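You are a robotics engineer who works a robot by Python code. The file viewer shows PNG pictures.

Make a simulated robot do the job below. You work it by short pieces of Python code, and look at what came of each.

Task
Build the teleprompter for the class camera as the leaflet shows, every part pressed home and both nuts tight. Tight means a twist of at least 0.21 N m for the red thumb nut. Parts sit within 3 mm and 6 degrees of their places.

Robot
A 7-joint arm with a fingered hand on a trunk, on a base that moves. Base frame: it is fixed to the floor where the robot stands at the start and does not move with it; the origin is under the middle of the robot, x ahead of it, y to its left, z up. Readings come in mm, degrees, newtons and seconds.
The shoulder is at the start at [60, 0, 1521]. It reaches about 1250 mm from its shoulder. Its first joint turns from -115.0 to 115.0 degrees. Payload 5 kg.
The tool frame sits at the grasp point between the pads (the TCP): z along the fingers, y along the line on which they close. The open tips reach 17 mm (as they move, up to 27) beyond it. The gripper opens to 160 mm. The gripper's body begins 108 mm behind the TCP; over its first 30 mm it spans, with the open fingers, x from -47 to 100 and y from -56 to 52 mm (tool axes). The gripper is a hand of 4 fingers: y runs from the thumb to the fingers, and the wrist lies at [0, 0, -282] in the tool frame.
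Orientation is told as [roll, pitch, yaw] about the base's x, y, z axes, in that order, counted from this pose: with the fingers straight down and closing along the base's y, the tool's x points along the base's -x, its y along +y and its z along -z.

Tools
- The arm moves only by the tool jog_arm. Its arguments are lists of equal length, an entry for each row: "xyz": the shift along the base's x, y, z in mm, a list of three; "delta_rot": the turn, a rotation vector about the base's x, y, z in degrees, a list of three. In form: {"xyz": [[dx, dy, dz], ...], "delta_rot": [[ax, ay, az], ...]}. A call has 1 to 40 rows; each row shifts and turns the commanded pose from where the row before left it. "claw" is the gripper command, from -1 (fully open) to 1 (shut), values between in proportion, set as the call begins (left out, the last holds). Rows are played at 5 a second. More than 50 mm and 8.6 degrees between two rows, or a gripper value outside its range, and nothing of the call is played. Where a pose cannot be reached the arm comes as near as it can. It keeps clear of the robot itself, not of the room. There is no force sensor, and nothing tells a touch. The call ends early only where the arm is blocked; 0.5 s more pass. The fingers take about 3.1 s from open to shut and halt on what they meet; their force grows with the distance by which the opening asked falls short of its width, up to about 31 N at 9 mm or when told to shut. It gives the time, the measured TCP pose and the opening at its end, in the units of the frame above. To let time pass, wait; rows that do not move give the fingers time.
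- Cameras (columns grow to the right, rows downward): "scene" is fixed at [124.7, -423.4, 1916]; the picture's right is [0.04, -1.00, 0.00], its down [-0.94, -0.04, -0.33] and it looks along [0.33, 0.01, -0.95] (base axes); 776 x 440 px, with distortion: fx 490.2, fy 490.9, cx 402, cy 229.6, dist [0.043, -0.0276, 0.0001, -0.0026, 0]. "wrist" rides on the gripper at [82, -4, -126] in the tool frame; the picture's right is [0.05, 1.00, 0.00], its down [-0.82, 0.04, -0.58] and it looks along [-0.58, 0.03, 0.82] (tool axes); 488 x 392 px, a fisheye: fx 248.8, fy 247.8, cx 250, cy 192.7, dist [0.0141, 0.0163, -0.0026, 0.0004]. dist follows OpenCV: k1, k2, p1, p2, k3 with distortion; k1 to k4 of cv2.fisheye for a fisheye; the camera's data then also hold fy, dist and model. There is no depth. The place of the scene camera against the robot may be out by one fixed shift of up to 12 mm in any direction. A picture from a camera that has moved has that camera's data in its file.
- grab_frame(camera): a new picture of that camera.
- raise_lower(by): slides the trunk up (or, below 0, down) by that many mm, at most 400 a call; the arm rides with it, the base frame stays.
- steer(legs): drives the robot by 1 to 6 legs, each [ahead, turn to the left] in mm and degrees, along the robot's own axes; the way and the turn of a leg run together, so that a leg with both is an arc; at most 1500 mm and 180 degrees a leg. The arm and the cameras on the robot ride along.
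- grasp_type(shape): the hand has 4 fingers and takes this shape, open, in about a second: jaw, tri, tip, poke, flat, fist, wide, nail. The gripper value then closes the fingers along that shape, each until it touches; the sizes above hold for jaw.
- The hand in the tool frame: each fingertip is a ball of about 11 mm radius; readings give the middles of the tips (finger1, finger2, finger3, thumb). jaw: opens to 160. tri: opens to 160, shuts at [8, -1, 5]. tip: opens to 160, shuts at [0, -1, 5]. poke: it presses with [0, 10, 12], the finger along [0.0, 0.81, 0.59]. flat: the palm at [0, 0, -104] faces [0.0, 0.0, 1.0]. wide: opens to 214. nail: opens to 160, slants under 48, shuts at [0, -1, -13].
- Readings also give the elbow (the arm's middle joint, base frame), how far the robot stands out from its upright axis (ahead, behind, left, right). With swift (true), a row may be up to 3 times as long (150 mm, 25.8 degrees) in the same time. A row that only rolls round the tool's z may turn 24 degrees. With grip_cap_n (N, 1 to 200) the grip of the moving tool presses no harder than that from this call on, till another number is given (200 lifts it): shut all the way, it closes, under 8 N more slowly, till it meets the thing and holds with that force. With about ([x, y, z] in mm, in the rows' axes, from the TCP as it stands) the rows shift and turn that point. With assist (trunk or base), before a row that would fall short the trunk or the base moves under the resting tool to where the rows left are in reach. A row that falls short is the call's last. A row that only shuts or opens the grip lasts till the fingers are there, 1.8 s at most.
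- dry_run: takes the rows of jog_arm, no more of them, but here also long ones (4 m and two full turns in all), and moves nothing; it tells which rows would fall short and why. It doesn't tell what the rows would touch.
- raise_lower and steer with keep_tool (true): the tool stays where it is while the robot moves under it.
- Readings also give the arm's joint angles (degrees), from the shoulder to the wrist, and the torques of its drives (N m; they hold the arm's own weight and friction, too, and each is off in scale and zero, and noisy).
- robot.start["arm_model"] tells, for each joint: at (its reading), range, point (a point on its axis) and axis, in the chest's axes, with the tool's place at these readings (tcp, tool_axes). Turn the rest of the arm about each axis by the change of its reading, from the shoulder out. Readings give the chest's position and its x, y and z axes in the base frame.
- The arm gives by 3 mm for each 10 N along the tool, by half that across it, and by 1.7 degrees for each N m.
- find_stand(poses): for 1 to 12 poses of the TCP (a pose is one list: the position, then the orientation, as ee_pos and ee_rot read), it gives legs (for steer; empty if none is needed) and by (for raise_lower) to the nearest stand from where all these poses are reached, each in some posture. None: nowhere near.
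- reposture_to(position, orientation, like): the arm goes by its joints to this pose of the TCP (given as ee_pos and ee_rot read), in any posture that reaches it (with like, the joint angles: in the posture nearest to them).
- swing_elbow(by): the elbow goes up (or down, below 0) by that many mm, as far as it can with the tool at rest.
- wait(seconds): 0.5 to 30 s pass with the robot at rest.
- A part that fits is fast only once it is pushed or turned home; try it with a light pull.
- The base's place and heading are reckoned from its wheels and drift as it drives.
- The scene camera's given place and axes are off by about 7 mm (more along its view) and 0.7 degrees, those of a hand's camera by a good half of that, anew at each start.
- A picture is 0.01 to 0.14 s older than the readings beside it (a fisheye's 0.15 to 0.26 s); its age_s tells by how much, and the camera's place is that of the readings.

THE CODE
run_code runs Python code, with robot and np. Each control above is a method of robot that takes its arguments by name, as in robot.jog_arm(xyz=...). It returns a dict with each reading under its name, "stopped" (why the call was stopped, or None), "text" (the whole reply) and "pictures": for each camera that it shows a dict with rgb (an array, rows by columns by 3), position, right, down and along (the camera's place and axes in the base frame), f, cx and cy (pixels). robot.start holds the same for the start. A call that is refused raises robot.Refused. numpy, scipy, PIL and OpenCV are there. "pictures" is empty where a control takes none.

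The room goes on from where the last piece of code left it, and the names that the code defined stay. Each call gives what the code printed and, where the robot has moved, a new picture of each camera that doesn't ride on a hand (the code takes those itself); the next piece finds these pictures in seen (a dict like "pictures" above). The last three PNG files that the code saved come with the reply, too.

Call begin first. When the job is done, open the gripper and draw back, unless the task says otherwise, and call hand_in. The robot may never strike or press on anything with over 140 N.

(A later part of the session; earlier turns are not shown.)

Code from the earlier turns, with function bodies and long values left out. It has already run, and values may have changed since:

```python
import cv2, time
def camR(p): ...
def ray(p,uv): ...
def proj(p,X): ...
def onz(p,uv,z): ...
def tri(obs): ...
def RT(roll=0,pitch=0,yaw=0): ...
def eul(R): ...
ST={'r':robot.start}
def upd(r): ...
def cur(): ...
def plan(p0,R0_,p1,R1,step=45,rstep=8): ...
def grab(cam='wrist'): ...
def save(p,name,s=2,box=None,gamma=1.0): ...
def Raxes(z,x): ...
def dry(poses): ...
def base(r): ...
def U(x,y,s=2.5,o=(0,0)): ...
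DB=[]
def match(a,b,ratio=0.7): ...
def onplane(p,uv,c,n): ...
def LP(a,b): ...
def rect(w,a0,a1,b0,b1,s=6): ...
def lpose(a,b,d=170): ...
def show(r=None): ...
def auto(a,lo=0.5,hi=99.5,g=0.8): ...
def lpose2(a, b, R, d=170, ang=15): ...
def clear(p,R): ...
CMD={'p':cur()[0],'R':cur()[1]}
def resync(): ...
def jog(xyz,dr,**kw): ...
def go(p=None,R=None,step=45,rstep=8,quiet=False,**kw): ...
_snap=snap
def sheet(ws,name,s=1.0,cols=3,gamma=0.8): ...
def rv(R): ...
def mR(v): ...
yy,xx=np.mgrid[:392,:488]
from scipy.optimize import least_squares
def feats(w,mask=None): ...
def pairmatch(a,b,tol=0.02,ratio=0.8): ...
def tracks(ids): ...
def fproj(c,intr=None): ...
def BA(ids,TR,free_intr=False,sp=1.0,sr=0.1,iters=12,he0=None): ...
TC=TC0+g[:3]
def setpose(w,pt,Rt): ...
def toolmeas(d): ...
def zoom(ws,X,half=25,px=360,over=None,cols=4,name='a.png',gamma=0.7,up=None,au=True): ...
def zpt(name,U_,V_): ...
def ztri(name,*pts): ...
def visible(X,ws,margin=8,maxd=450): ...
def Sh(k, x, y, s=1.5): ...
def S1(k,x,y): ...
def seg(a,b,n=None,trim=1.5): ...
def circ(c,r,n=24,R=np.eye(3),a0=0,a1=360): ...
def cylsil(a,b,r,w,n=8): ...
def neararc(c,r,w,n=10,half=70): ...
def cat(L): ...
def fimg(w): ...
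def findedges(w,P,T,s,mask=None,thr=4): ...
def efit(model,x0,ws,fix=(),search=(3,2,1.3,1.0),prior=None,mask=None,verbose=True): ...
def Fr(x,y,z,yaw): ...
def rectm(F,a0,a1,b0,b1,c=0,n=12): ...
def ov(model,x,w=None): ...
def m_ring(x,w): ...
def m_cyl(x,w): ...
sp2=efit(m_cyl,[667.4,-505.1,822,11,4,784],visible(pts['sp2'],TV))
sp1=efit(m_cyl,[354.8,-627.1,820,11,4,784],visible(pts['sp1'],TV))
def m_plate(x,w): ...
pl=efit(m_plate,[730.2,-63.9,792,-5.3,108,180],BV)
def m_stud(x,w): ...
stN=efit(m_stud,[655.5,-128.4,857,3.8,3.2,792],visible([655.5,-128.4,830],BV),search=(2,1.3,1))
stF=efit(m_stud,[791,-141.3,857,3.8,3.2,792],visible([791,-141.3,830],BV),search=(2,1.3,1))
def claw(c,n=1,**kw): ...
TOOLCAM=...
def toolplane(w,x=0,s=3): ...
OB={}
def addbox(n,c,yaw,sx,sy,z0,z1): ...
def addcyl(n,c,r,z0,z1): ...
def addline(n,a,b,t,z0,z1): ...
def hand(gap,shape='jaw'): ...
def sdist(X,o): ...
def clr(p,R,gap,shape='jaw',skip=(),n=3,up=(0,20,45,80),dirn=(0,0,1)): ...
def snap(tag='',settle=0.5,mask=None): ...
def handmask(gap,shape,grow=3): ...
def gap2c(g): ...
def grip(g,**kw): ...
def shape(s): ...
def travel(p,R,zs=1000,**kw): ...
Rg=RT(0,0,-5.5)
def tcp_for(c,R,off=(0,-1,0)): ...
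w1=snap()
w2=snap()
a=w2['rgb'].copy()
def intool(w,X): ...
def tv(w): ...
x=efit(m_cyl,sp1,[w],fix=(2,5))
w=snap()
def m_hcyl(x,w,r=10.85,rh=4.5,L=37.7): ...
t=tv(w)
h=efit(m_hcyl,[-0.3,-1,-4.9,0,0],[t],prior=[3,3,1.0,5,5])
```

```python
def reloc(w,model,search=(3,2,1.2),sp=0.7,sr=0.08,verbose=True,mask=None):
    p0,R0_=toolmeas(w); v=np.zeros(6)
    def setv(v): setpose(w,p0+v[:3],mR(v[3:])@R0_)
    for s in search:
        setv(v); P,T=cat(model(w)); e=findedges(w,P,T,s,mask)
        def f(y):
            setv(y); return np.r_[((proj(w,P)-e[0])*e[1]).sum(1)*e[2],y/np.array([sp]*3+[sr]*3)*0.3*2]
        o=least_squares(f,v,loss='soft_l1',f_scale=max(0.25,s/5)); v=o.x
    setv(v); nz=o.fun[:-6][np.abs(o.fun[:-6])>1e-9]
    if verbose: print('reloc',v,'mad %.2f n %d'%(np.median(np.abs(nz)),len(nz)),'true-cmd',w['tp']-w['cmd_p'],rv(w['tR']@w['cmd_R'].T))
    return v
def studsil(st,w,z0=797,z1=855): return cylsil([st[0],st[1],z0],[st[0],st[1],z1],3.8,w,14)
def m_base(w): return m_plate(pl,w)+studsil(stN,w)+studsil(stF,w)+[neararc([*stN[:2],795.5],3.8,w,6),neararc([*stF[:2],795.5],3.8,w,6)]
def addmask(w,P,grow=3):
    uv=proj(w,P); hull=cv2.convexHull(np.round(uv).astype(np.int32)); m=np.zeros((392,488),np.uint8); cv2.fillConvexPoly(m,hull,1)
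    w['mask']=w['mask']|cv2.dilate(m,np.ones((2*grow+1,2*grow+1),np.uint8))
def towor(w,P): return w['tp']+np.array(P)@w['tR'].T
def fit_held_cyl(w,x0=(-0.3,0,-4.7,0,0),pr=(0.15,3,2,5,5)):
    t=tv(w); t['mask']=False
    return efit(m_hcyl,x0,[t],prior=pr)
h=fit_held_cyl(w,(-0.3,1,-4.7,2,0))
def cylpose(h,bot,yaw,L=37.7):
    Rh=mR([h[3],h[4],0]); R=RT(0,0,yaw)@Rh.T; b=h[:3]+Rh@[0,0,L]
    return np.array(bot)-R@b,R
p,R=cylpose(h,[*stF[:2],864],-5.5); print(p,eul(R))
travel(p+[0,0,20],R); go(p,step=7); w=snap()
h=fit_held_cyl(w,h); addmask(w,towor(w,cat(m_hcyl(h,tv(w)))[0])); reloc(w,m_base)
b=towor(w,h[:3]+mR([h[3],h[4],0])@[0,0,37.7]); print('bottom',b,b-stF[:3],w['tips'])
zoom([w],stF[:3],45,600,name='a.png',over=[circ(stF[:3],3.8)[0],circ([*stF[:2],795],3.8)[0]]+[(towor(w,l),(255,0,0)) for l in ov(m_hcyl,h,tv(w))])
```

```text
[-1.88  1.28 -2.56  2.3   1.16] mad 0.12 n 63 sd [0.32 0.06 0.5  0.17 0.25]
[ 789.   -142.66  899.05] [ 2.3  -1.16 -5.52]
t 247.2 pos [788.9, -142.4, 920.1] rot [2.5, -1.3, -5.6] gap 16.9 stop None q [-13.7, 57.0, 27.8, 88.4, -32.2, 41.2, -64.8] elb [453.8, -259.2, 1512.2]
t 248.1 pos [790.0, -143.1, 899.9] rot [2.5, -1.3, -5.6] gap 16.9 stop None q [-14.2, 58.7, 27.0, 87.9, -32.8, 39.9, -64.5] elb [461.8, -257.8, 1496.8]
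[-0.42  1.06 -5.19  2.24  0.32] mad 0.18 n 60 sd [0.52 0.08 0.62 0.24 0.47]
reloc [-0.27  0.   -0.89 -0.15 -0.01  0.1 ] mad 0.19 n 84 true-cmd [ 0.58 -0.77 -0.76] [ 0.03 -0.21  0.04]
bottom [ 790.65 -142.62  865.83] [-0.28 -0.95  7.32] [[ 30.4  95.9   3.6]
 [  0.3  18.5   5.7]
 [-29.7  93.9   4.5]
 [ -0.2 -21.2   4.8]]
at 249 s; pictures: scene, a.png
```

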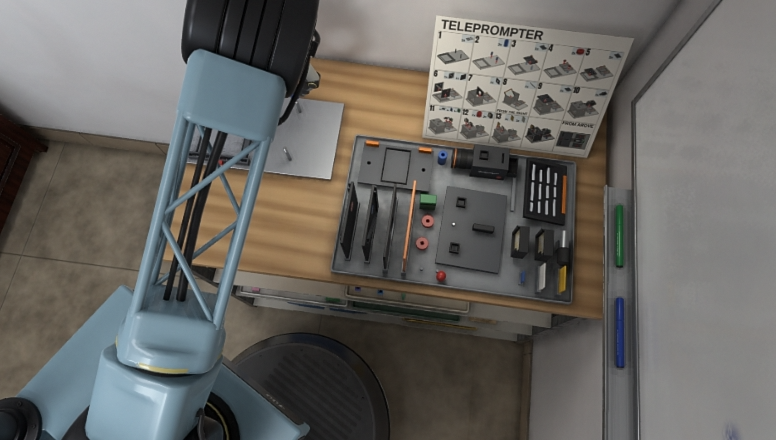

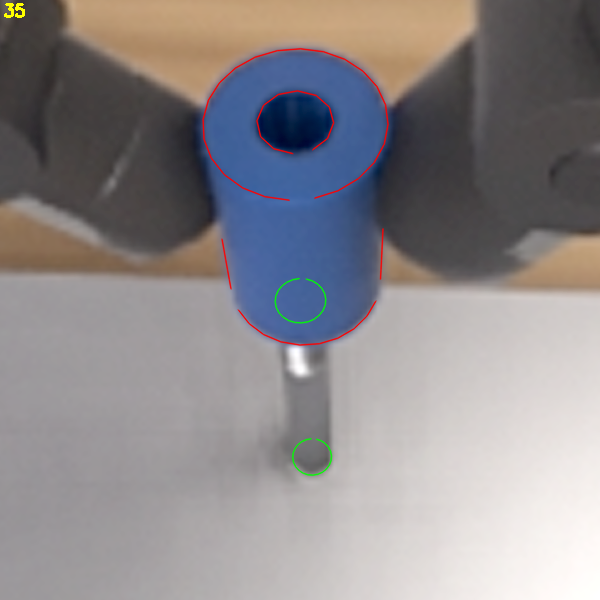

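```python
def correct(w,p,R,step=5,rot=True):
    Rn=(R@w['tR'].T)@w['cmd_R'] if rot else w['cmd_R']
    return go(w['cmd_p']+np.array(p)-w['tp'],Rn,step=step,quiet=True)
def cylcheck(st,h,name=None,pr=(0.5,3,1,5,5)):
    w=snap(); h=fit_held_cyl(w,h,pr); addmask(w,towor(w,cat(m_hcyl(h,tv(w)))[0])); reloc(w,m_base)
    b=towor(w,h[:3]+mR([h[3],h[4],0])@[0,0,37.7]); tp=towor(w,h[:3]); print('bottom-stud',b-st[:3],'top',tp-st[:3],'z bottom',b[2])
    if name: zoom([w],st[:3]-[0,0,15],50,600,name=name,over=[circ(st[:3],3.8)[0],circ([*st[:2],795],3.8)[0]]+[(towor(w,l),(255,0,0)) for l in ov(m_hcyl,h,tv(w))])
    return w,h
correct(w,*cylpose(h,[*stF[:2],862],-5.5)); w,h=cylcheck(stF,h)
correct(w,*cylpose(h,[*stF[:2],860],-5.5)); w,h=cylcheck(stF,h)
go(CMD['p']-[0,0,9],step=1.5); w,h=cylcheck(stF,h,'a.png')
```

```text
[-0.34  1.05 -5.25  2.18  0.2 ] mad 0.12 n 58 sd [0.32 0.08 0.4  0.21 0.33]
reloc [-0.07  0.44 -0.24 -0.08 -0.02  0.28] mad 0.15 n 80 true-cmd [ 0.68 -0.64 -0.2 ] [ 0.03 -0.18  0.2 ]
bottom-stud [0.07 0.16 4.1 ] top [ 0.01  0.13 41.8 ] z bottom 862.61191574149
[-0.25  1.07 -5.36  2.37  0.15] mad 0.11 n 60 sd [0.32 0.07 0.4  0.22 0.32]
reloc [ 0.27  0.24 -0.49 -0.13 -0.02  0.07] mad 0.15 n 76 true-cmd [-0.17 -0.43 -0.68] [ 0.07 -0.31  0.2 ]
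bottom-stud [-0.84  0.12  1.12] top [-0.95  0.23 38.82] z bottom 859.6336886208836
t 252.2 pos [790.6, -143.3, 885.0] rot [2.3, -0.3, -5.6] gap 16.9 stop None q [-14.7, 60.3, 26.7, 86.6, -32.8, 40.5, -64.7] elb [465.1, -257.6, 1486.7]
[-0.    1.05 -5.36  2.22 -1.22] mad 0.15 n 62 sd [0.36 0.07 0.43 0.21 0.34]
reloc [-0.57 -0.31 -0.34 -0.05 -0.    0.08] mad 0.13 n 68 true-cmd [ 0.16 -1.    0.3 ] [ 0.14 -0.28  0.21]
bottom-stud [ 0.13 -0.39 -6.88] top [-0.86 -0.34 30.81] z bottom 851.6322589155576
at 253 s; pictures: scene, a.png
```

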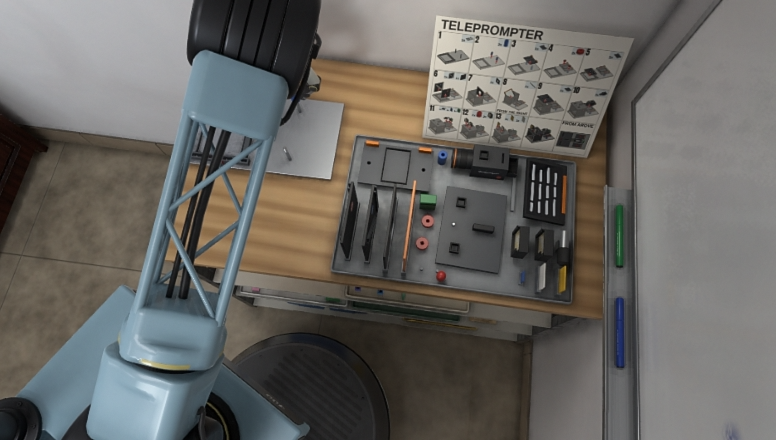

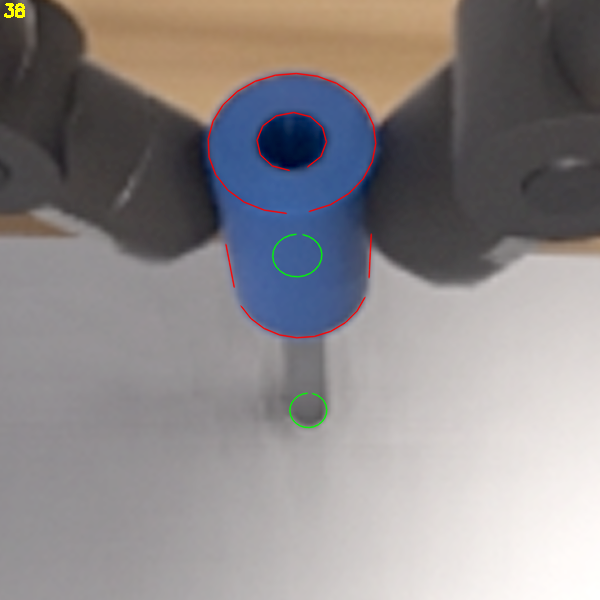

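```python
go(CMD['p']+[0.8,0.4,-25],step=4); w,h=cylcheck(stF,h)
go(CMD['p']+[0,0,-27],step=4); w,h=cylcheck(stF,h,'a.png')
print(w['tq'])
```

```text
t 254.5 pos [790.0, -143.4, 859.1] rot [2.3, -0.3, -5.6] gap 16.9 stop None q [-15.3, 62.5, 25.8, 85.6, -33.4, 39.2, -64.5] elb [479.3, -255.7, 1467.7]
[-0.18  1.06 -5.38  2.43 -0.29] mad 0.15 n 57 sd [0.39 0.08 0.45 0.23 0.41]
reloc [-0.17  0.23 -0.41 -0.05  0.01  0.11] mad 0.13 n 46 true-cmd [ 0.01 -0.98  0.04] [ 0.15 -0.31  0.25]
bottom-stud [  0.35  -0.05 -32.13] top [-0.04  0.07  5.56] z bottom 826.3766499249596
t 256.7 pos [790.8, -142.1, 831.3] rot [2.3, -0.3, -5.6] gap 16.9 stop None q [-16.0, 64.8, 24.9, 84.5, -34.0, 37.7, -64.2] elb [483.2, -250.9, 1451.6]
[ 0.02  1.12 -5.69  2.15 -0.  ] mad 0.12 n 58 sd [0.33 0.08 0.43 0.23 0.32]
reloc [ 0.05 -0.34 -0.21 -0.    0.02  0.02] mad 0.19 n 27 true-cmd [ 1.31 -0.66 -0.34] [ 0.14 -0.31  0.18]
bottom-stud [  1.29   0.53 -59.2 ] top [  1.07   0.45 -21.5 ] z bottom 799.3123567829698
[ -0.44 -47.12   5.29 -12.22   0.47  -0.03   0.  ]
at 257 s; pictures: scene, a.png
```

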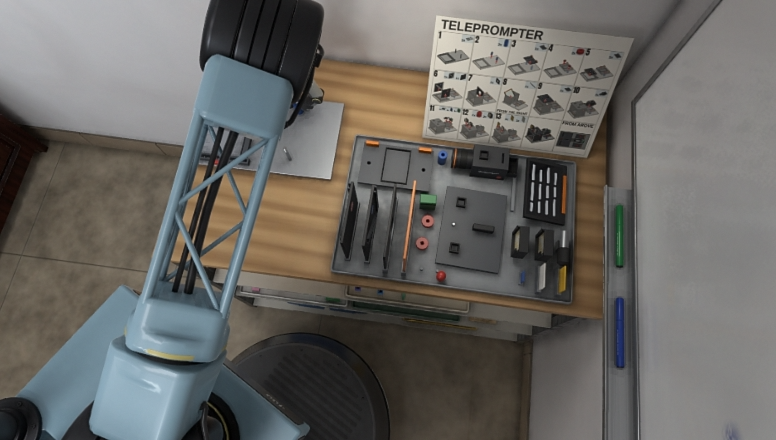

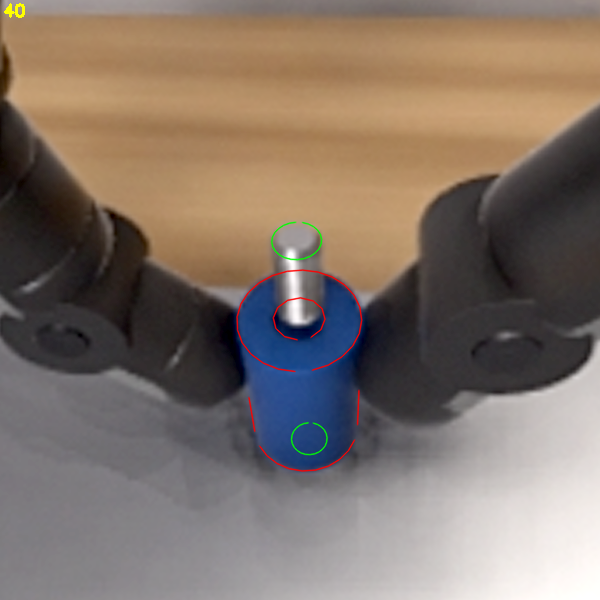

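```python
def tq(n=3):
    T=[]
    for i in range(n): r=upd(robot.wait(seconds=0.5)); T.append(r['joint torques'])
    return np.mean(T,0)
for i in range(5):
    go(CMD['p']+[0,0,-2],step=1,quiet=True); t=tq(2); w=snap(settle=0); h=fit_held_cyl(w,h,(0.5,3,1,5,5)); print('cmd z',CMD['p'][2],'meas',w['tp'][2],'tq',t,w['tips'][[1,3]].ravel())
```

```text
[ 0.26  1.06 -6.01  2.22  0.05] mad 0.14 n 56 sd [0.32 0.07 0.43 0.21 0.3 ]
cmd z 829.622212539243 meas 828.6993442551982 tq [  1.1  -46.79   6.85 -12.66   0.41  -0.08  -0.01] [  0.3  18.5   5.7  -0.2 -21.2   4.8]
[ 0.36  1.02 -6.54  2.34  0.17] mad 0.12 n 55 sd [0.29 0.06 0.39 0.2  0.31]
cmd z 827.622212539243 meas 827.0214470467743 tq [ -1.85 -46.73   5.85 -10.77   0.39   0.17  -0.34] [  0.3  18.5   5.7  -0.2 -21.2   4.8]
[ 0.48  1.02 -6.85  2.33  0.03] mad 0.15 n 53 sd [0.3  0.06 0.41 0.2  0.32]
cmd z 825.622212539243 meas 826.6670353805785 tq [ -1.42 -44.91   6.96 -10.87   0.29  -0.14  -0.02] [  0.3  18.5   5.7  -0.3 -21.4   3. ]
[ 0.5   1.13 -7.53  2.2   0.12] mad 0.10 n 55 sd [0.29 0.07 0.39 0.21 0.29]
cmd z 823.622212539243 meas 826.3590080504721 tq [ -0.04 -43.22   3.96 -10.03   0.1   -0.11  -0.1 ] [  0.3  18.5   5.7  -0.5 -19.9   2.6]
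[ 0.58  1.05 -8.11  2.19  0.08] mad 0.15 n 51 sd [0.3  0.06 0.4  0.22 0.31]
cmd z 821.622212539243 meas 825.1806831884587 tq [ -0.58 -41.11   5.54  -9.5    0.13  -0.09  -0.2 ] [  0.3  18.5   5.7  -0.5 -19.9   2.6]
at 266 s; pictures: scene
```

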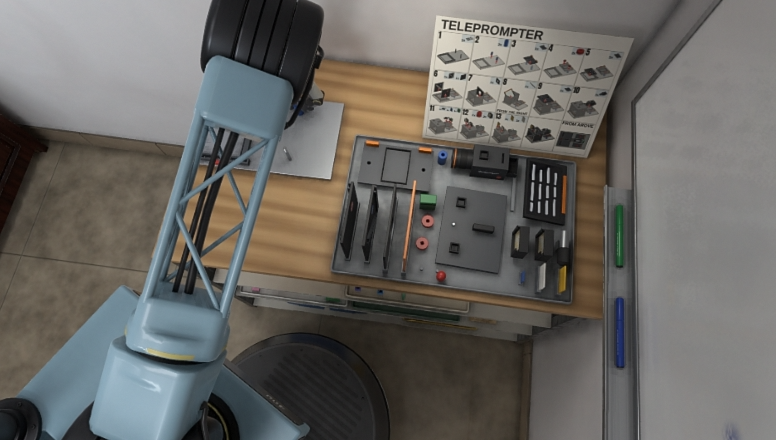

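```python
go(CMD['p']+[0,0,4],step=2,quiet=True); grip(40); go(CMD['p']+[0,0,60],step=15); w=snap(); addmask(w,[[*stF[:2],795]]+list(circ([*stF[:2],795],11)[0])+list(circ([*stF[:2],833],11)[0])); reloc(w,m_base)
w['mask']=handmask(w['gap'],w['shape'])
x=efit(m_cyl,[*stF[:2],833,10.85,4.5,795],[w],fix=(0,1))
del OB['sp1']; addcyl('spF',stF,11,795,833)
# look at the far spacer
Rg=RT(0,0,-258)
print(dry([([CMD['p'][0],CMD['p'][1],1000],CMD['R']),([620,-400,1000],RT(0,0,-130)),([660,-506,1000],Rg),([666,-506,820],Rg)]))
```

```text
gap 40.0 tips [[29.7, 123.9, -13.9], [-0.9, 29.9, 6.3], [-30.4, 120.7, -12.5], [-0.1, -32.6, 4.2]]
t 269.2 pos [790.5, -141.2, 886.1] rot [2.3, 0.0, -5.6] gap 40.0 stop None q [-15.0, 60.3, 26.6, 86.2, -32.4, 41.0, -64.9] elb [469.5, -252.5, 1487.5]
reloc [ 0.51 -0.45 -0.67 -0.03 -0.02  0.02] mad 0.17 n 56 true-cmd [-0.01  0.16 -1.04] [0.13 0.06 0.16]
[ 790.93 -141.67  832.26   10.84    4.89  794.38] mad 0.22 n 59 sd [0.31 0.1  0.14 0.62]
every row is in reach

every row is in reach
fingertips at the last pose, as now bent (base frame): [[551.0, -562.0, 834.0], [637.0, -513.0, 814.0], [538.0, -504.0, 834.0], [698.0, -501.0, 816.0]]
at 270 s; pictures: scene
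```

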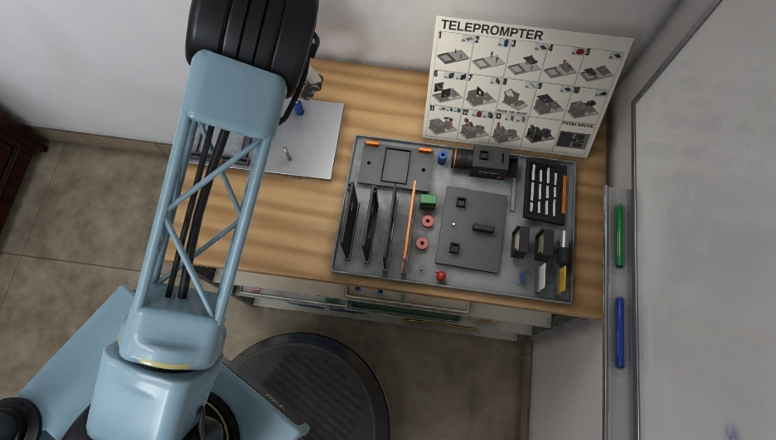

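```python
YAW=[-5.5]
def yaw_of(R):
    y=R@[0,1,0]; x=-R@[1,0,0]
    return np.degrees(np.arctan2(x[1]-y[0],x[0]+y[1]))
def travel(p,R,yaw=None,zs=1000,final=25,step=45):
    """yaw: continuous yaw of the target (decides the way round)"""
    p=np.array(p,float); c=CMD['p'].copy()
    y0=YAW[0]+(yaw_of(CMD['R'])-YAW[0]+180)%360-180
    y1=yaw if yaw is not None else y0+(yaw_of(R)-y0+180)%360-180
    if c[2]<zs-1: go([c[0],c[1],zs],quiet=True,step=min(step,30)); c[2]=zs
    top=np.array([p[0],p[1],max(zs,p[2])]); n=int(np.ceil(abs(y1-y0)/100)) or 1
    X=[];D=[]; pp,Rp=CMD['p'],CMD['R']
    for i in range(1,n+1):
        Ri=R if i==n else RT(0,0,y0+(y1-y0)*i/n); pi=c+(top-c)*i/n
        a,b=plan(pp,Rp,pi,Ri,step,8); X+=a;D+=b; pp,Rp=pi,Ri
    for i in range(0,len(X),40):
        r=jog(X[i:i+40],D[i:i+40])
        if r['stopped']: show(r); raise RuntimeError('stopped')
    YAW[0]=y1
    return go(p,R,step=final)
grip(29)
Rg=RT(2.3,0,104)
print(clr(tcp_for([*sp2[:2],819],Rg),Rg,29,'tip',skip=('sp2',),n=5))
travel(tcp_for([*sp2[:2],875],Rg),Rg,yaw=-256); w=snap()
x=efit(m_cyl,[*sp2[:2],822.7,10.85,4.5,785],[w],fix=(2,5)); print(intool(w,x[:3]),w['tp']-w['cmd_p'])
save(w,'a.png',2.5,gamma=0.7)
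```

```text
gap 28.2 tips [[29.3, 122.4, -13.5], [0.0, 24.1, 6.1], [-29.5, 124.3, -14.9], [-0.1, -25.4, 4.0]]
[(-1.9, 'lens'), (6.4, 'battery'), (7.0, 'cplate'), (9.5, 'rim0'), (9.8, 'tab2')]
t 281.5 pos [664.3, -508.7, 875.2] rot [2.2, -0.1, 104.2] gap 28.8 stop None q [-20.9, 61.0, -26.4, 86.8, 33.3, 41.8, 111.5] elb [474.9, -245.8, 1482.4]
[ 666.48 -506.38  822.7    10.78    4.39  785.  ] mad 0.16 n 51 sd [0.08 0.08 0.07 0.09]
[-1.02 -3.85 52.03] [-0.81 -1.55 -0.2 ]
at 282 s; pictures: scene, a.png
```

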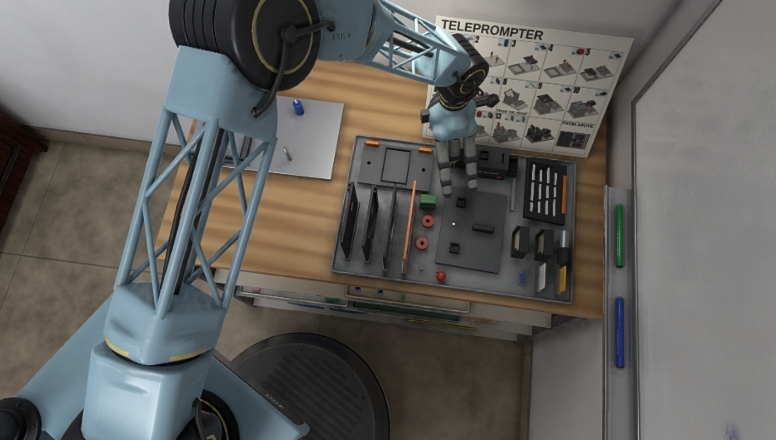

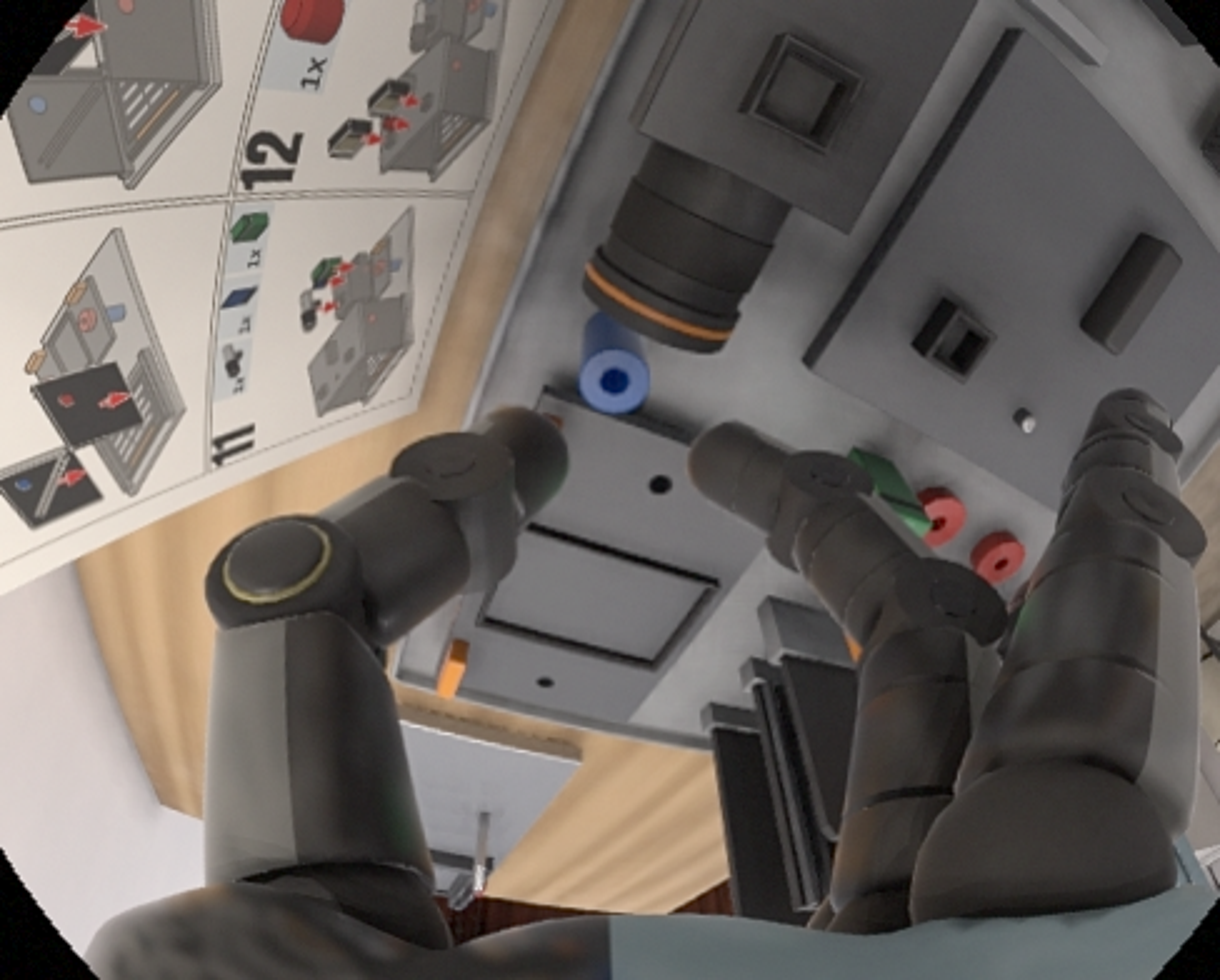

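```python
def m_camtop(x,w): return rectm(Fr(*x[:4]),-x[4],x[4],-x[5],x[5],n=14)
cv_=[DB[i] for i in(12,14,15,18,19,20)]+[w]
ct=efit(m_camtop,[651.7,-619.5,845,-6,28.2,42.2],cv_)
Fc=Fr(*ct[:4]); Rl_=mR([0,0,ct[3]])@mR([90,0,0])
def m_lens(x,w): return [circ(Fc(0,x[0],x[1]),x[2],16,Rl_,10,170)]
ln=efit(m_lens,[92,-29,24],[DB[i] for i in(12,14,19,20)]+[w])
zoom(cv_,Fc(0,90,-29),40,360,over=ov(m_lens,ln),name='a.png')
print(np.linalg.solve(mR([0,0,ct[3]]),np.array([666.5,-506.3,823])-ct[:3]))
```

```text
[ 651.92 -619.82  847.26   -5.8    28.85   42.38] mad 0.21 n 319 sd [0.08 0.06 0.17 0.1  0.06 0.06]
[ 91.69 -31.72  22.95] mad 0.17 n 73 sd [0.14 0.61 0.37]
[  3.03 114.41 -24.26]
at 282 s; pictures: a.png
```

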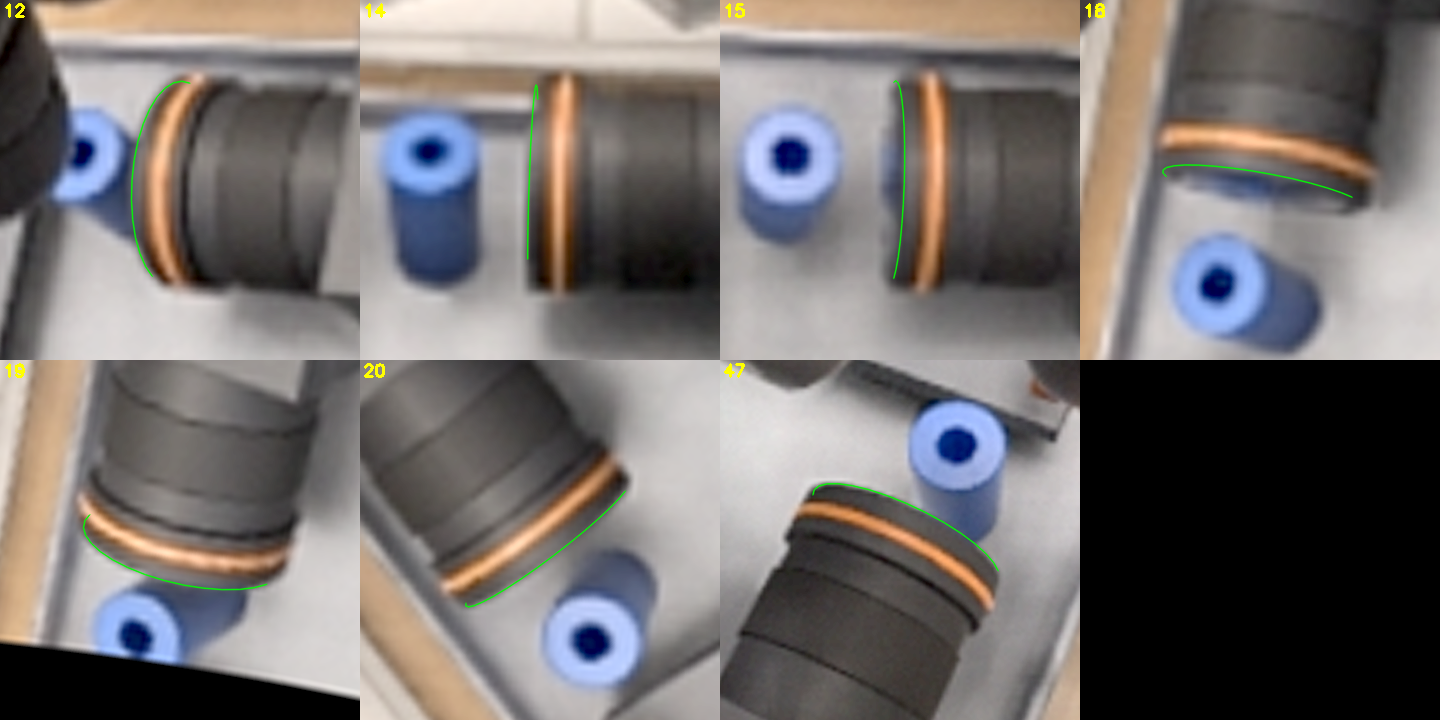

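```python
sp2[:2]=666.5,-506.3
def approach(target_fn,R,heights,measure,step=8):
    pass
def pick_cyl_pose(x,R,dz): return np.array([x[0],x[1],x[2]-10+dz])-R@np.array([0,0.3,5])
correct(w,pick_cyl_pose(x,Rg,28),Rg,step=8); w=snap()
x=efit(m_cyl,[*sp2[:2],822.7,10.85,4.5,785],[w],fix=(2,5)); print(w['tp']-pick_cyl_pose(x,Rg,28))
correct(w,pick_cyl_pose(x,Rg,0.5),Rg,step=5); w=snap()
x=efit(m_cyl,[*sp2[:2],822.7,10.85,4.5,785],[w],fix=(2,5)); print(w['tp']-pick_cyl_pose(x,Rg,0.5),w['tips'])
save(w,'a.png',2.5,gamma=0.7)
```

```text
[ 666.07 -506.3   822.7    10.7     4.51  785.  ] mad 0.22 n 53 sd [0.06 0.08 0.06 0.09]
[-0.44 -0.59  0.28]
[ 666.38 -505.68  822.7    10.88    4.33  785.  ] mad 0.22 n 52 sd [0.06 0.07 0.06 0.07]
[-0.22 -0.26 -1.26] [[ 30.1 123.7 -13.6]
 [ -0.5  25.    6.3]
 [-30.5 124.4 -15.1]
 [  0.2 -27.8   4.1]]
at 286 s; pictures: scene, a.png
```

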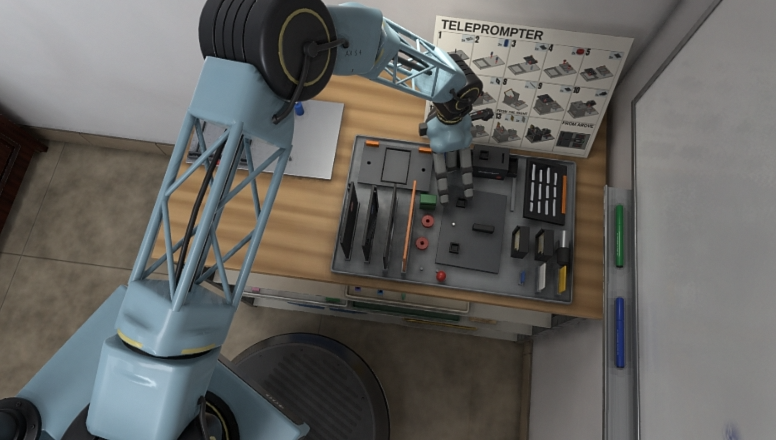

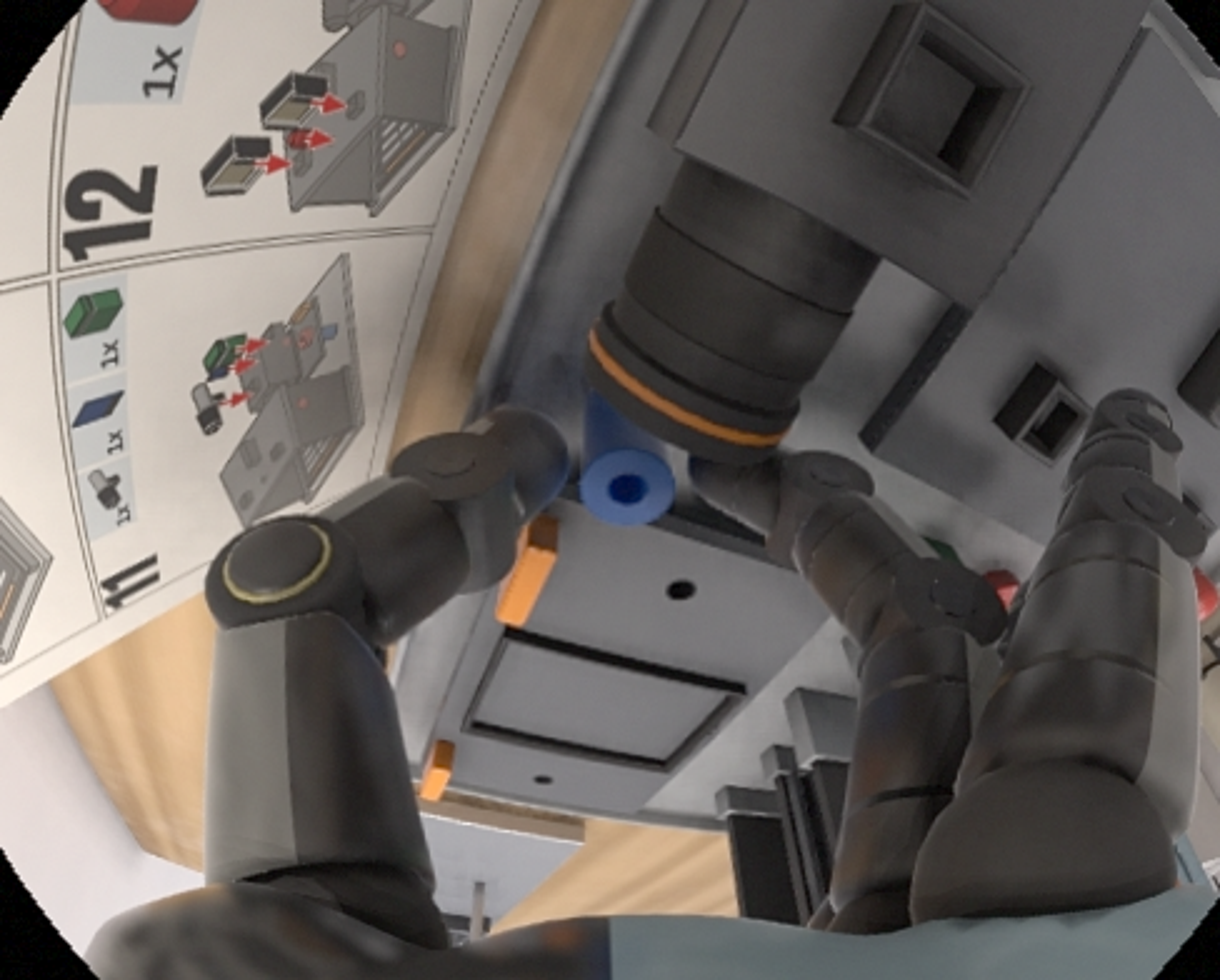

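```python
h0=intool(w,x[:3]); print(h0)
r=jog([[0,0,0]]*4+[[0,0,2],[0,0,4],[0,0,6],[0,0,10],[0,0,15],[0,0,20]],[[0,0,0]]*10,claw=gap2c(15)); print(r['finger_gap'],r['fingertips'])
w=snap(); h=fit_held_cyl(w,[*h0,2.3,0],(0.5,3,1,5,5))
p,R=cylpose(h,[*stN[:2],864],-5.5)
travel(p+[0,0,20],R,yaw=-5.5); go(p,step=7); w,h=cylcheck(stN,h)
correct(w,*cylpose(h,[*stN[:2],861],-5.5)); w,h=cylcheck(stN,h,'a.png')
```

```text
[-0.2   0.45 -5.76]
15.9 [[30.0, 102.9, 1.4], [-0.8, 17.7, 6.1], [-29.8, 95.2, 4.9], [-0.1, -21.0, 3.8]]
[-0.16  0.34 -5.61  3.01  0.58] mad 0.15 n 57 sd [0.24 0.06 0.36 0.26 0.24]
t 299.8 pos [653.4, -130.8, 915.9] rot [3.2, -0.4, -5.4] gap 16.9 stop None q [-11.0, 48.4, 27.0, 110.6, -36.4, 28.8, -57.2] elb [408.2, -258.4, 1576.3]
t 300.8 pos [654.6, -131.2, 895.3] rot [3.2, -0.5, -5.4] gap 16.9 stop None q [-12.1, 50.2, 25.5, 110.1, -37.4, 27.2, -56.4] elb [420.8, -257.7, 1562.8]
[ 0.    0.34 -5.7   2.82  0.01] mad 0.12 n 61 sd [0.29 0.06 0.36 0.17 0.3 ]
reloc [ 0.37  0.6  -0.51 -0.24 -0.02 -0.16] mad 0.16 n 106 true-cmd [-0.73 -1.63 -0.99] [-0.    0.05 -0.06]
bottom-stud [-0.53 -1.53  5.81] top [-0.88 -1.62 43.51] z bottom 863.0924639181119
[ 0.07  0.34 -5.74  2.81 -0.08] mad 0.11 n 62 sd [0.29 0.06 0.36 0.19 0.31]
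reloc [-0.12  0.12 -1.01 -0.08  0.03 -0.08] mad 0.20 n 104 true-cmd [-0.69 -1.3  -0.59] [-0.26  0.08 -0.12]
bottom-stud [0.02 0.2  4.16] top [-0.02  0.37 41.86] z bottom 861.4424879325364
at 302 s; pictures: scene, a.png
```

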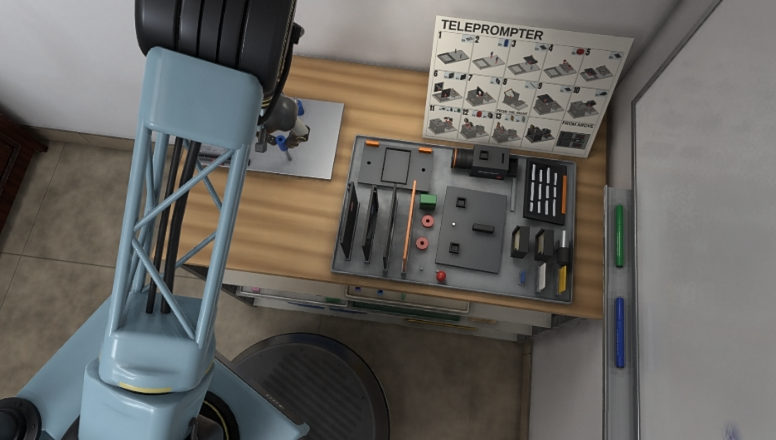

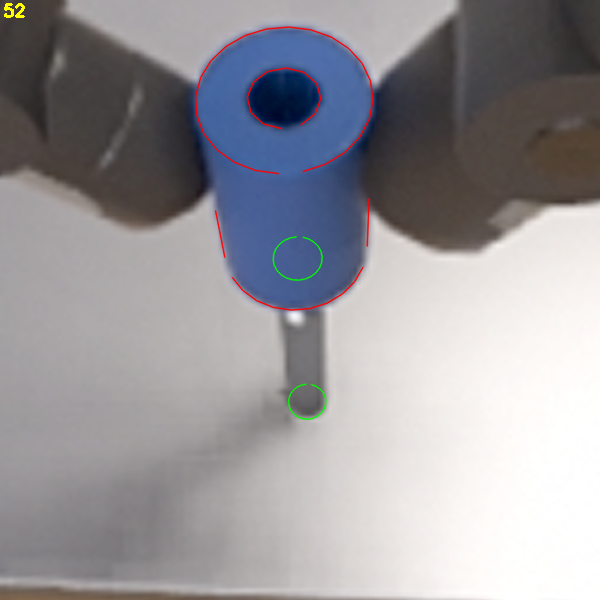

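```python
go(CMD['p']-[0,0,12],step=1.5); w,h=cylcheck(stN,h)
b=towor(w,h[:3]+mR([h[3],h[4],0])@[0,0,37.7]); assert b[2]<852
go(CMD['p']-[0,0,25],step=4); w,h=cylcheck(stN,h)
b=towor(w,h[:3]+mR([h[3],h[4],0])@[0,0,37.7])
go(CMD['p']-[0,0,b[2]-797],step=4); t0_=tq(2); go(CMD['p']-[0,0,8],step=1.5); print(tq(2)-t0_); w,h=cylcheck(stN,h,'a.png')
```

```text
t 304.3 pos [656.8, -127.9, 882.8] rot [2.7, 0.0, -5.5] gap 16.9 stop None q [-13.5, 51.5, 24.4, 109.2, -37.9, 27.0, -55.6] elb [430.8, -253.7, 1553.1]
[ 0.09  0.35 -5.81  2.79 -0.12] mad 0.11 n 61 sd [0.27 0.06 0.34 0.18 0.28]
reloc [-0.99  0.11 -0.8  -0.11  0.01 -0.09] mad 0.18 n 101 true-cmd [-0.5  -1.31  0.11] [-0.31  0.03 -0.14]
bottom-stud [ 0.23  0.18 -7.06] top [ 0.13  0.36 30.64] z bottom 850.2217102980084
t 306.6 pos [656.5, -126.8, 857.4] rot [2.7, 0.0, -5.5] gap 16.9 stop None q [-14.7, 53.8, 22.7, 108.4, -39.0, 25.2, -54.8] elb [443.1, -250.6, 1535.6]
[ 0.33  0.36 -6.    2.87 -0.52] mad 0.10 n 59 sd [0.27 0.06 0.36 0.17 0.27]
reloc [-0.22 -0.9  -0.75 -0.1  -0.   -0.17] mad 0.19 n 86 true-cmd [-0.4  -1.29  0.21] [-0.27  0.1  -0.14]
bottom-stud [  0.33   0.17 -31.78] top [0.01 0.41 5.92] z bottom 825.503431918064
t 309.1 pos [655.4, -129.8, 828.5] rot [2.7, 0.0, -5.5] gap 16.9 stop None q [-16.1, 56.4, 20.9, 107.3, -40.0, 23.1, -53.9] elb [457.7, -243.3, 1516.8]
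t 311.6 pos [655.4, -128.7, 823.0] rot [2.7, -0.1, -5.5] gap 17.4 stop None q [-16.3, 56.9, 20.5, 107.1, -40.2, 22.7, -53.7] elb [461.4, -245.5, 1511.6]
[ 0.37  4.47 -1.18  2.29 -0.1  -0.33 -0.1 ]
[ 0.55  0.85 -9.85  2.25 -0.06] mad 0.11 n 49 sd [0.32 0.07 0.42 0.24 0.33]
reloc [-0.1  -0.25  0.05 -0.09  0.08 -0.04] mad 0.16 n 73 true-cmd [-0.19 -1.91  3.02] [-0.25  0.09 -0.1 ]
bottom-stud [  0.08   0.33 -61.61] top [  0.03   0.12 -23.91] z bottom 795.6706219010493
at 313 s; pictures: scene, a.png
```

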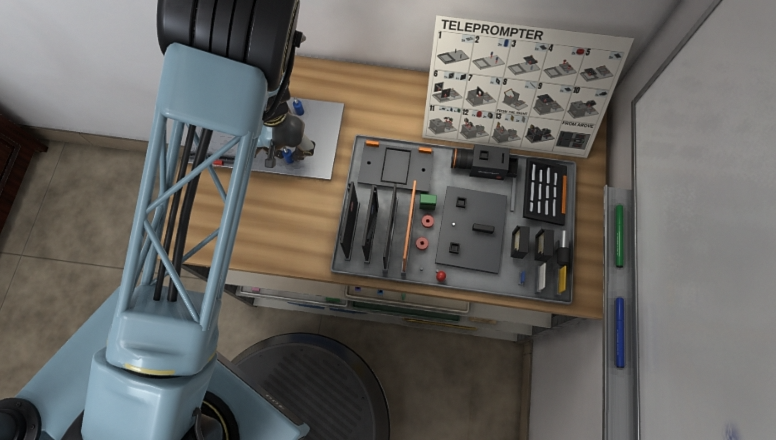

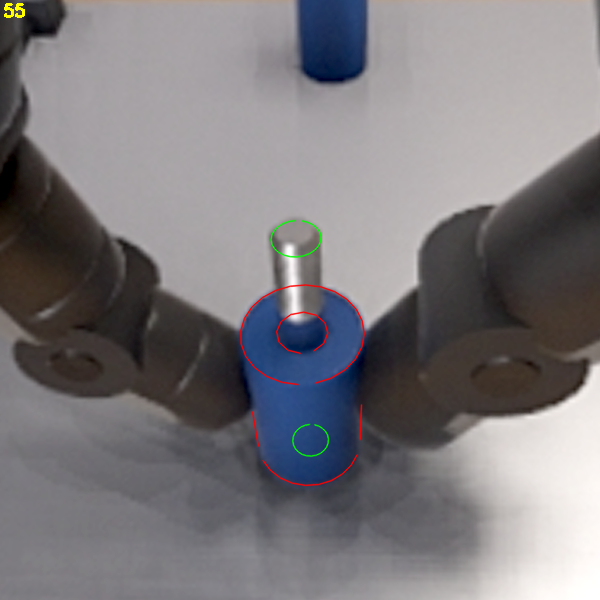

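```python
go(CMD['p']+[0,0,3],step=2,quiet=True); grip(40); go(CMD['p']+[0,0,70],step=15,quiet=True)
del OB['sp2']; addcyl('spN',stN,11,795,833)
shape('jaw')
PV=[]
for p,e,yw in [([690,-330,900],(0,-15,-96),-96),([680,-400,900],(0,10,-96),-96),([640,-400,960],(0,0,-186),-186)]:
    R=RT(*e); print(clr(p,R,160,'jaw'))
```

```text
gap 40.0 tips [[30.1, 124.6, -15.8], [0.2, 30.8, 6.9], [-29.8, 123.6, -14.0], [0.2, -31.7, 3.8]]
[(45.3, 'red'), (46.5, 'redrail'), (50.0, 'blue')]
[(19.0, 'leaflet'), (27.3, 'back'), (44.8, 'glass')]
[(63.8, 'glass'), (98.6, 'red'), (100.1, 'redrail')]
at 318 s; pictures: scene
```

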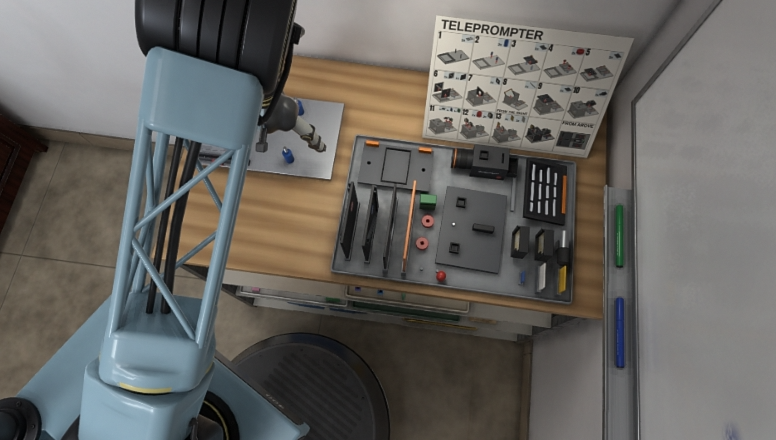

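```python
L=[([690,-265,845],(0,-12,-96),-96),([695,-365,860],(0,5,-96),-96),([725,-330,870],(0,-5,-186),-186),([650,-380,960],(0,15,-186),-186)]
for p,e,yw in L:
    R=RT(*e); c=clr(p,R,160,'jaw'); print(c); assert c[0][0]>8
PV=[]
for p,e,yw in L:
    travel(p,RT(*e),yaw=yw,zs=960); PV.append(snap())
sheet(PV,'a.png',1.6,2,0.7)
```

```text
[(26.9, 'base'), (36.0, 'rim3'), (36.9, 'table')]
[(40.5, 'cplate'), (45.0, 'leaflet'), (51.6, 'back')]
[(33.1, 'leaflet'), (45.3, 'tab2'), (51.6, 'cplate')]
[(61.9, 'glass'), (92.4, 'back'), (108.6, 'red')]
t 323.3 pos [689.9, -266.0, 845.2] rot [-0.2, -12.1, -95.9] gap 159.6 stop None q [-31.5, 55.4, -5.8, 100.1, -17.4, 25.7, 14.9] elb [468.6, -149.0, 1521.2]
t 328.5 pos [693.5, -368.6, 860.5] rot [0.3, 4.7, -95.7] gap 159.6 stop None q [-11.5, 55.9, 0.9, 93.6, 7.5, 32.0, -23.6] elb [438.8, -290.7, 1516.8]
t 334.3 pos [725.3, -334.1, 869.5] rot [0.1, -5.1, 174.3] gap 159.6 stop None q [-34.0, 60.9, -24.5, 87.0, 30.0, 44.1, 57.7] elb [493.5, -141.3, 1482.0]
t 337.5 pos [649.3, -382.0, 960.2] rot [0.1, 15.1, 174.3] gap 159.6 stop None q [-19.6, 40.9, -12.6, 113.5, 48.5, 17.3, 26.2] elb [381.1, -220.3, 1618.5]
at 338 s; pictures: scene, a.png
```

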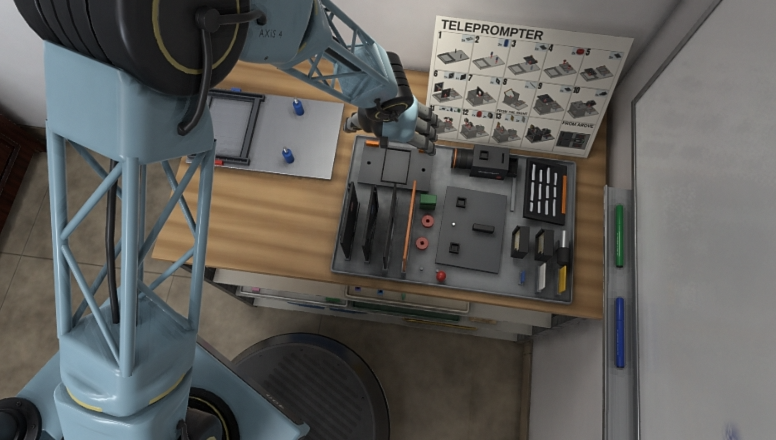

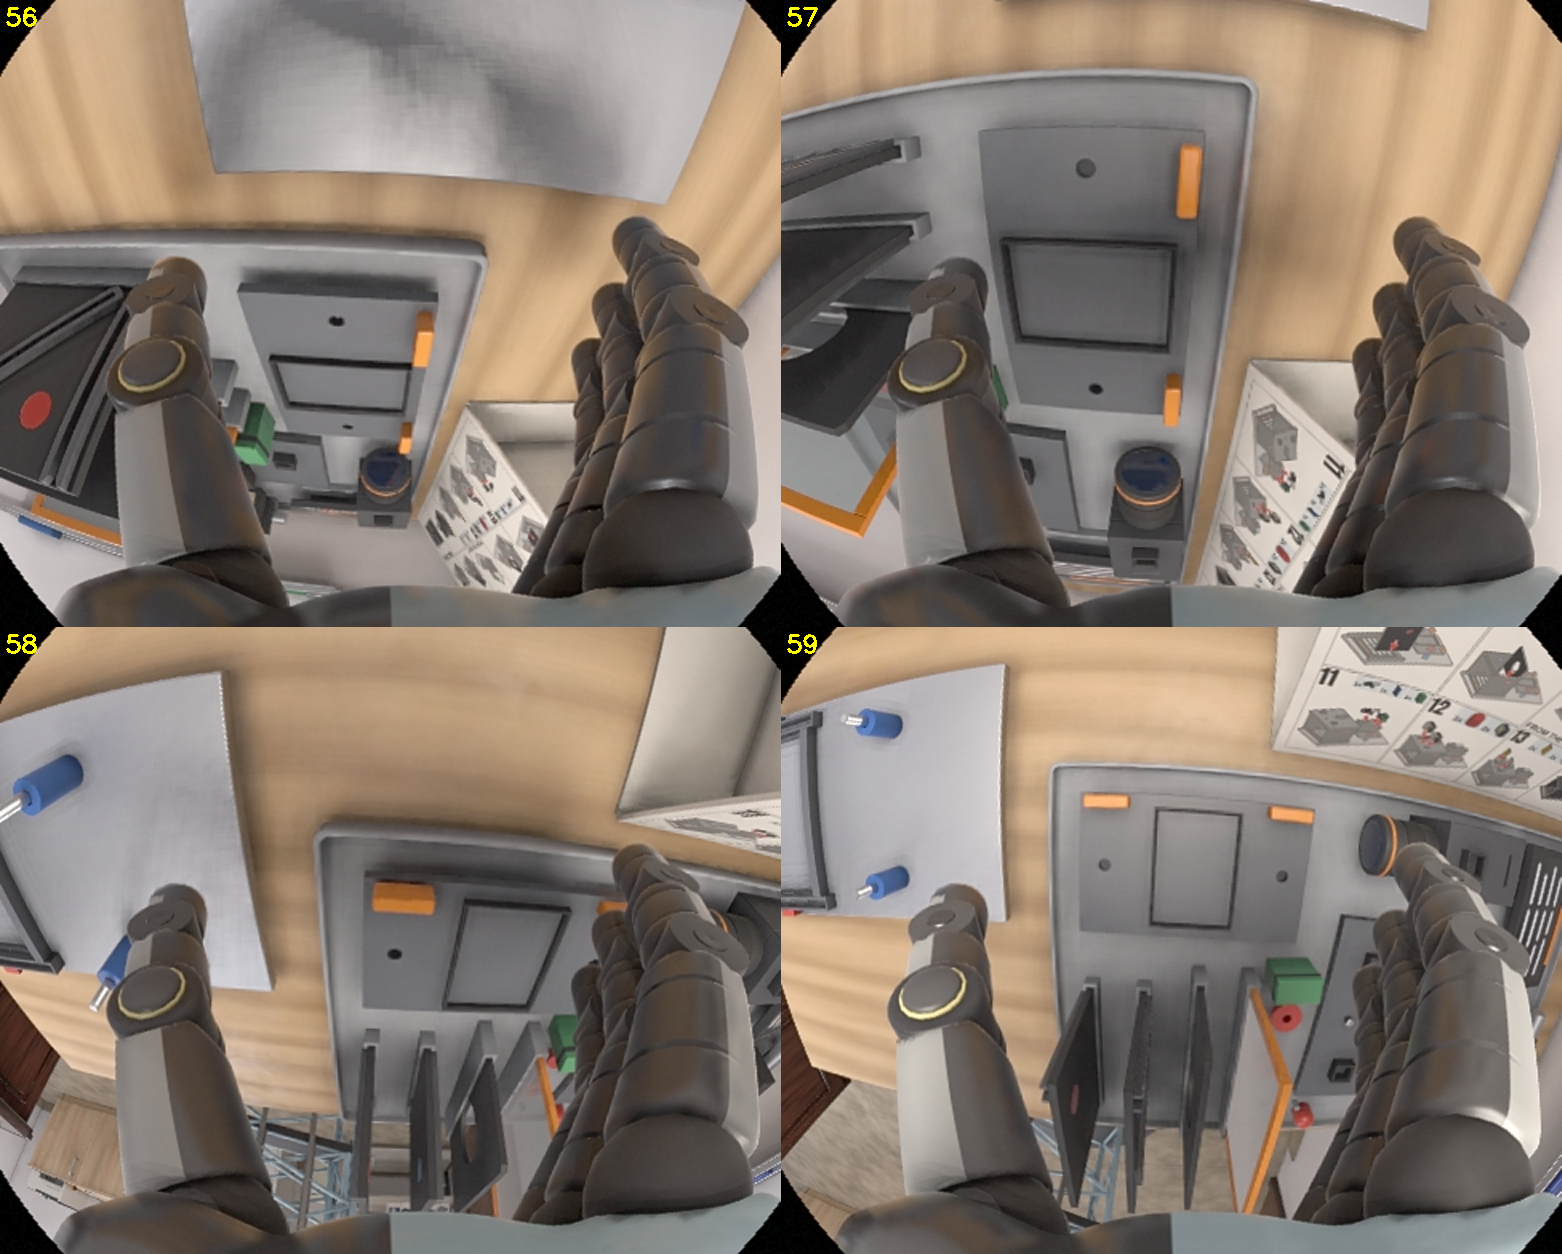

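```python
def m_cpl(x,w):
    F=Fr(*x[:4]); return rectm(F,-x[4],x[4],-x[5],x[5],n=20)+[circ(F(x[6],s*68.05,0),x[7],12) for s in(1,-1)]
cv_=PV+[DB[i] for i in(15,16,17,18,21,22)]
cp=efit(m_cpl,[641.3,-392.5,803,-6,54.5,87.3,0,4.5],cv_,search=(2,1.3,1))
F=Fr(*cp[:4])
zoom([PV[0],PV[2],DB[47],DB[49]],F(54,87,0),30,450,name='a.png',over=ov(m_cpl,cp),cols=2,up=[0,0,1.])
zoom([PV[0],PV[1],DB[47],DB[49]],F(0,-60,0),65,600,name='b.png',over=ov(m_cpl,cp),cols=2,up=[0,0,1.])
zoom([PV[0],PV[2]],F(0,60,0),70,700,name='c.png',cols=2,up=[0,0,1.])
```

```text
[ 641.9  -392.27  802.87   -6.3    54.85   87.88   -0.19    4.21] mad 0.16 n 901 sd [0.04 0.03 0.06 0.03 0.04 0.04 0.07 0.04]
at 338 s; pictures: a.png, b.png, c.png
```

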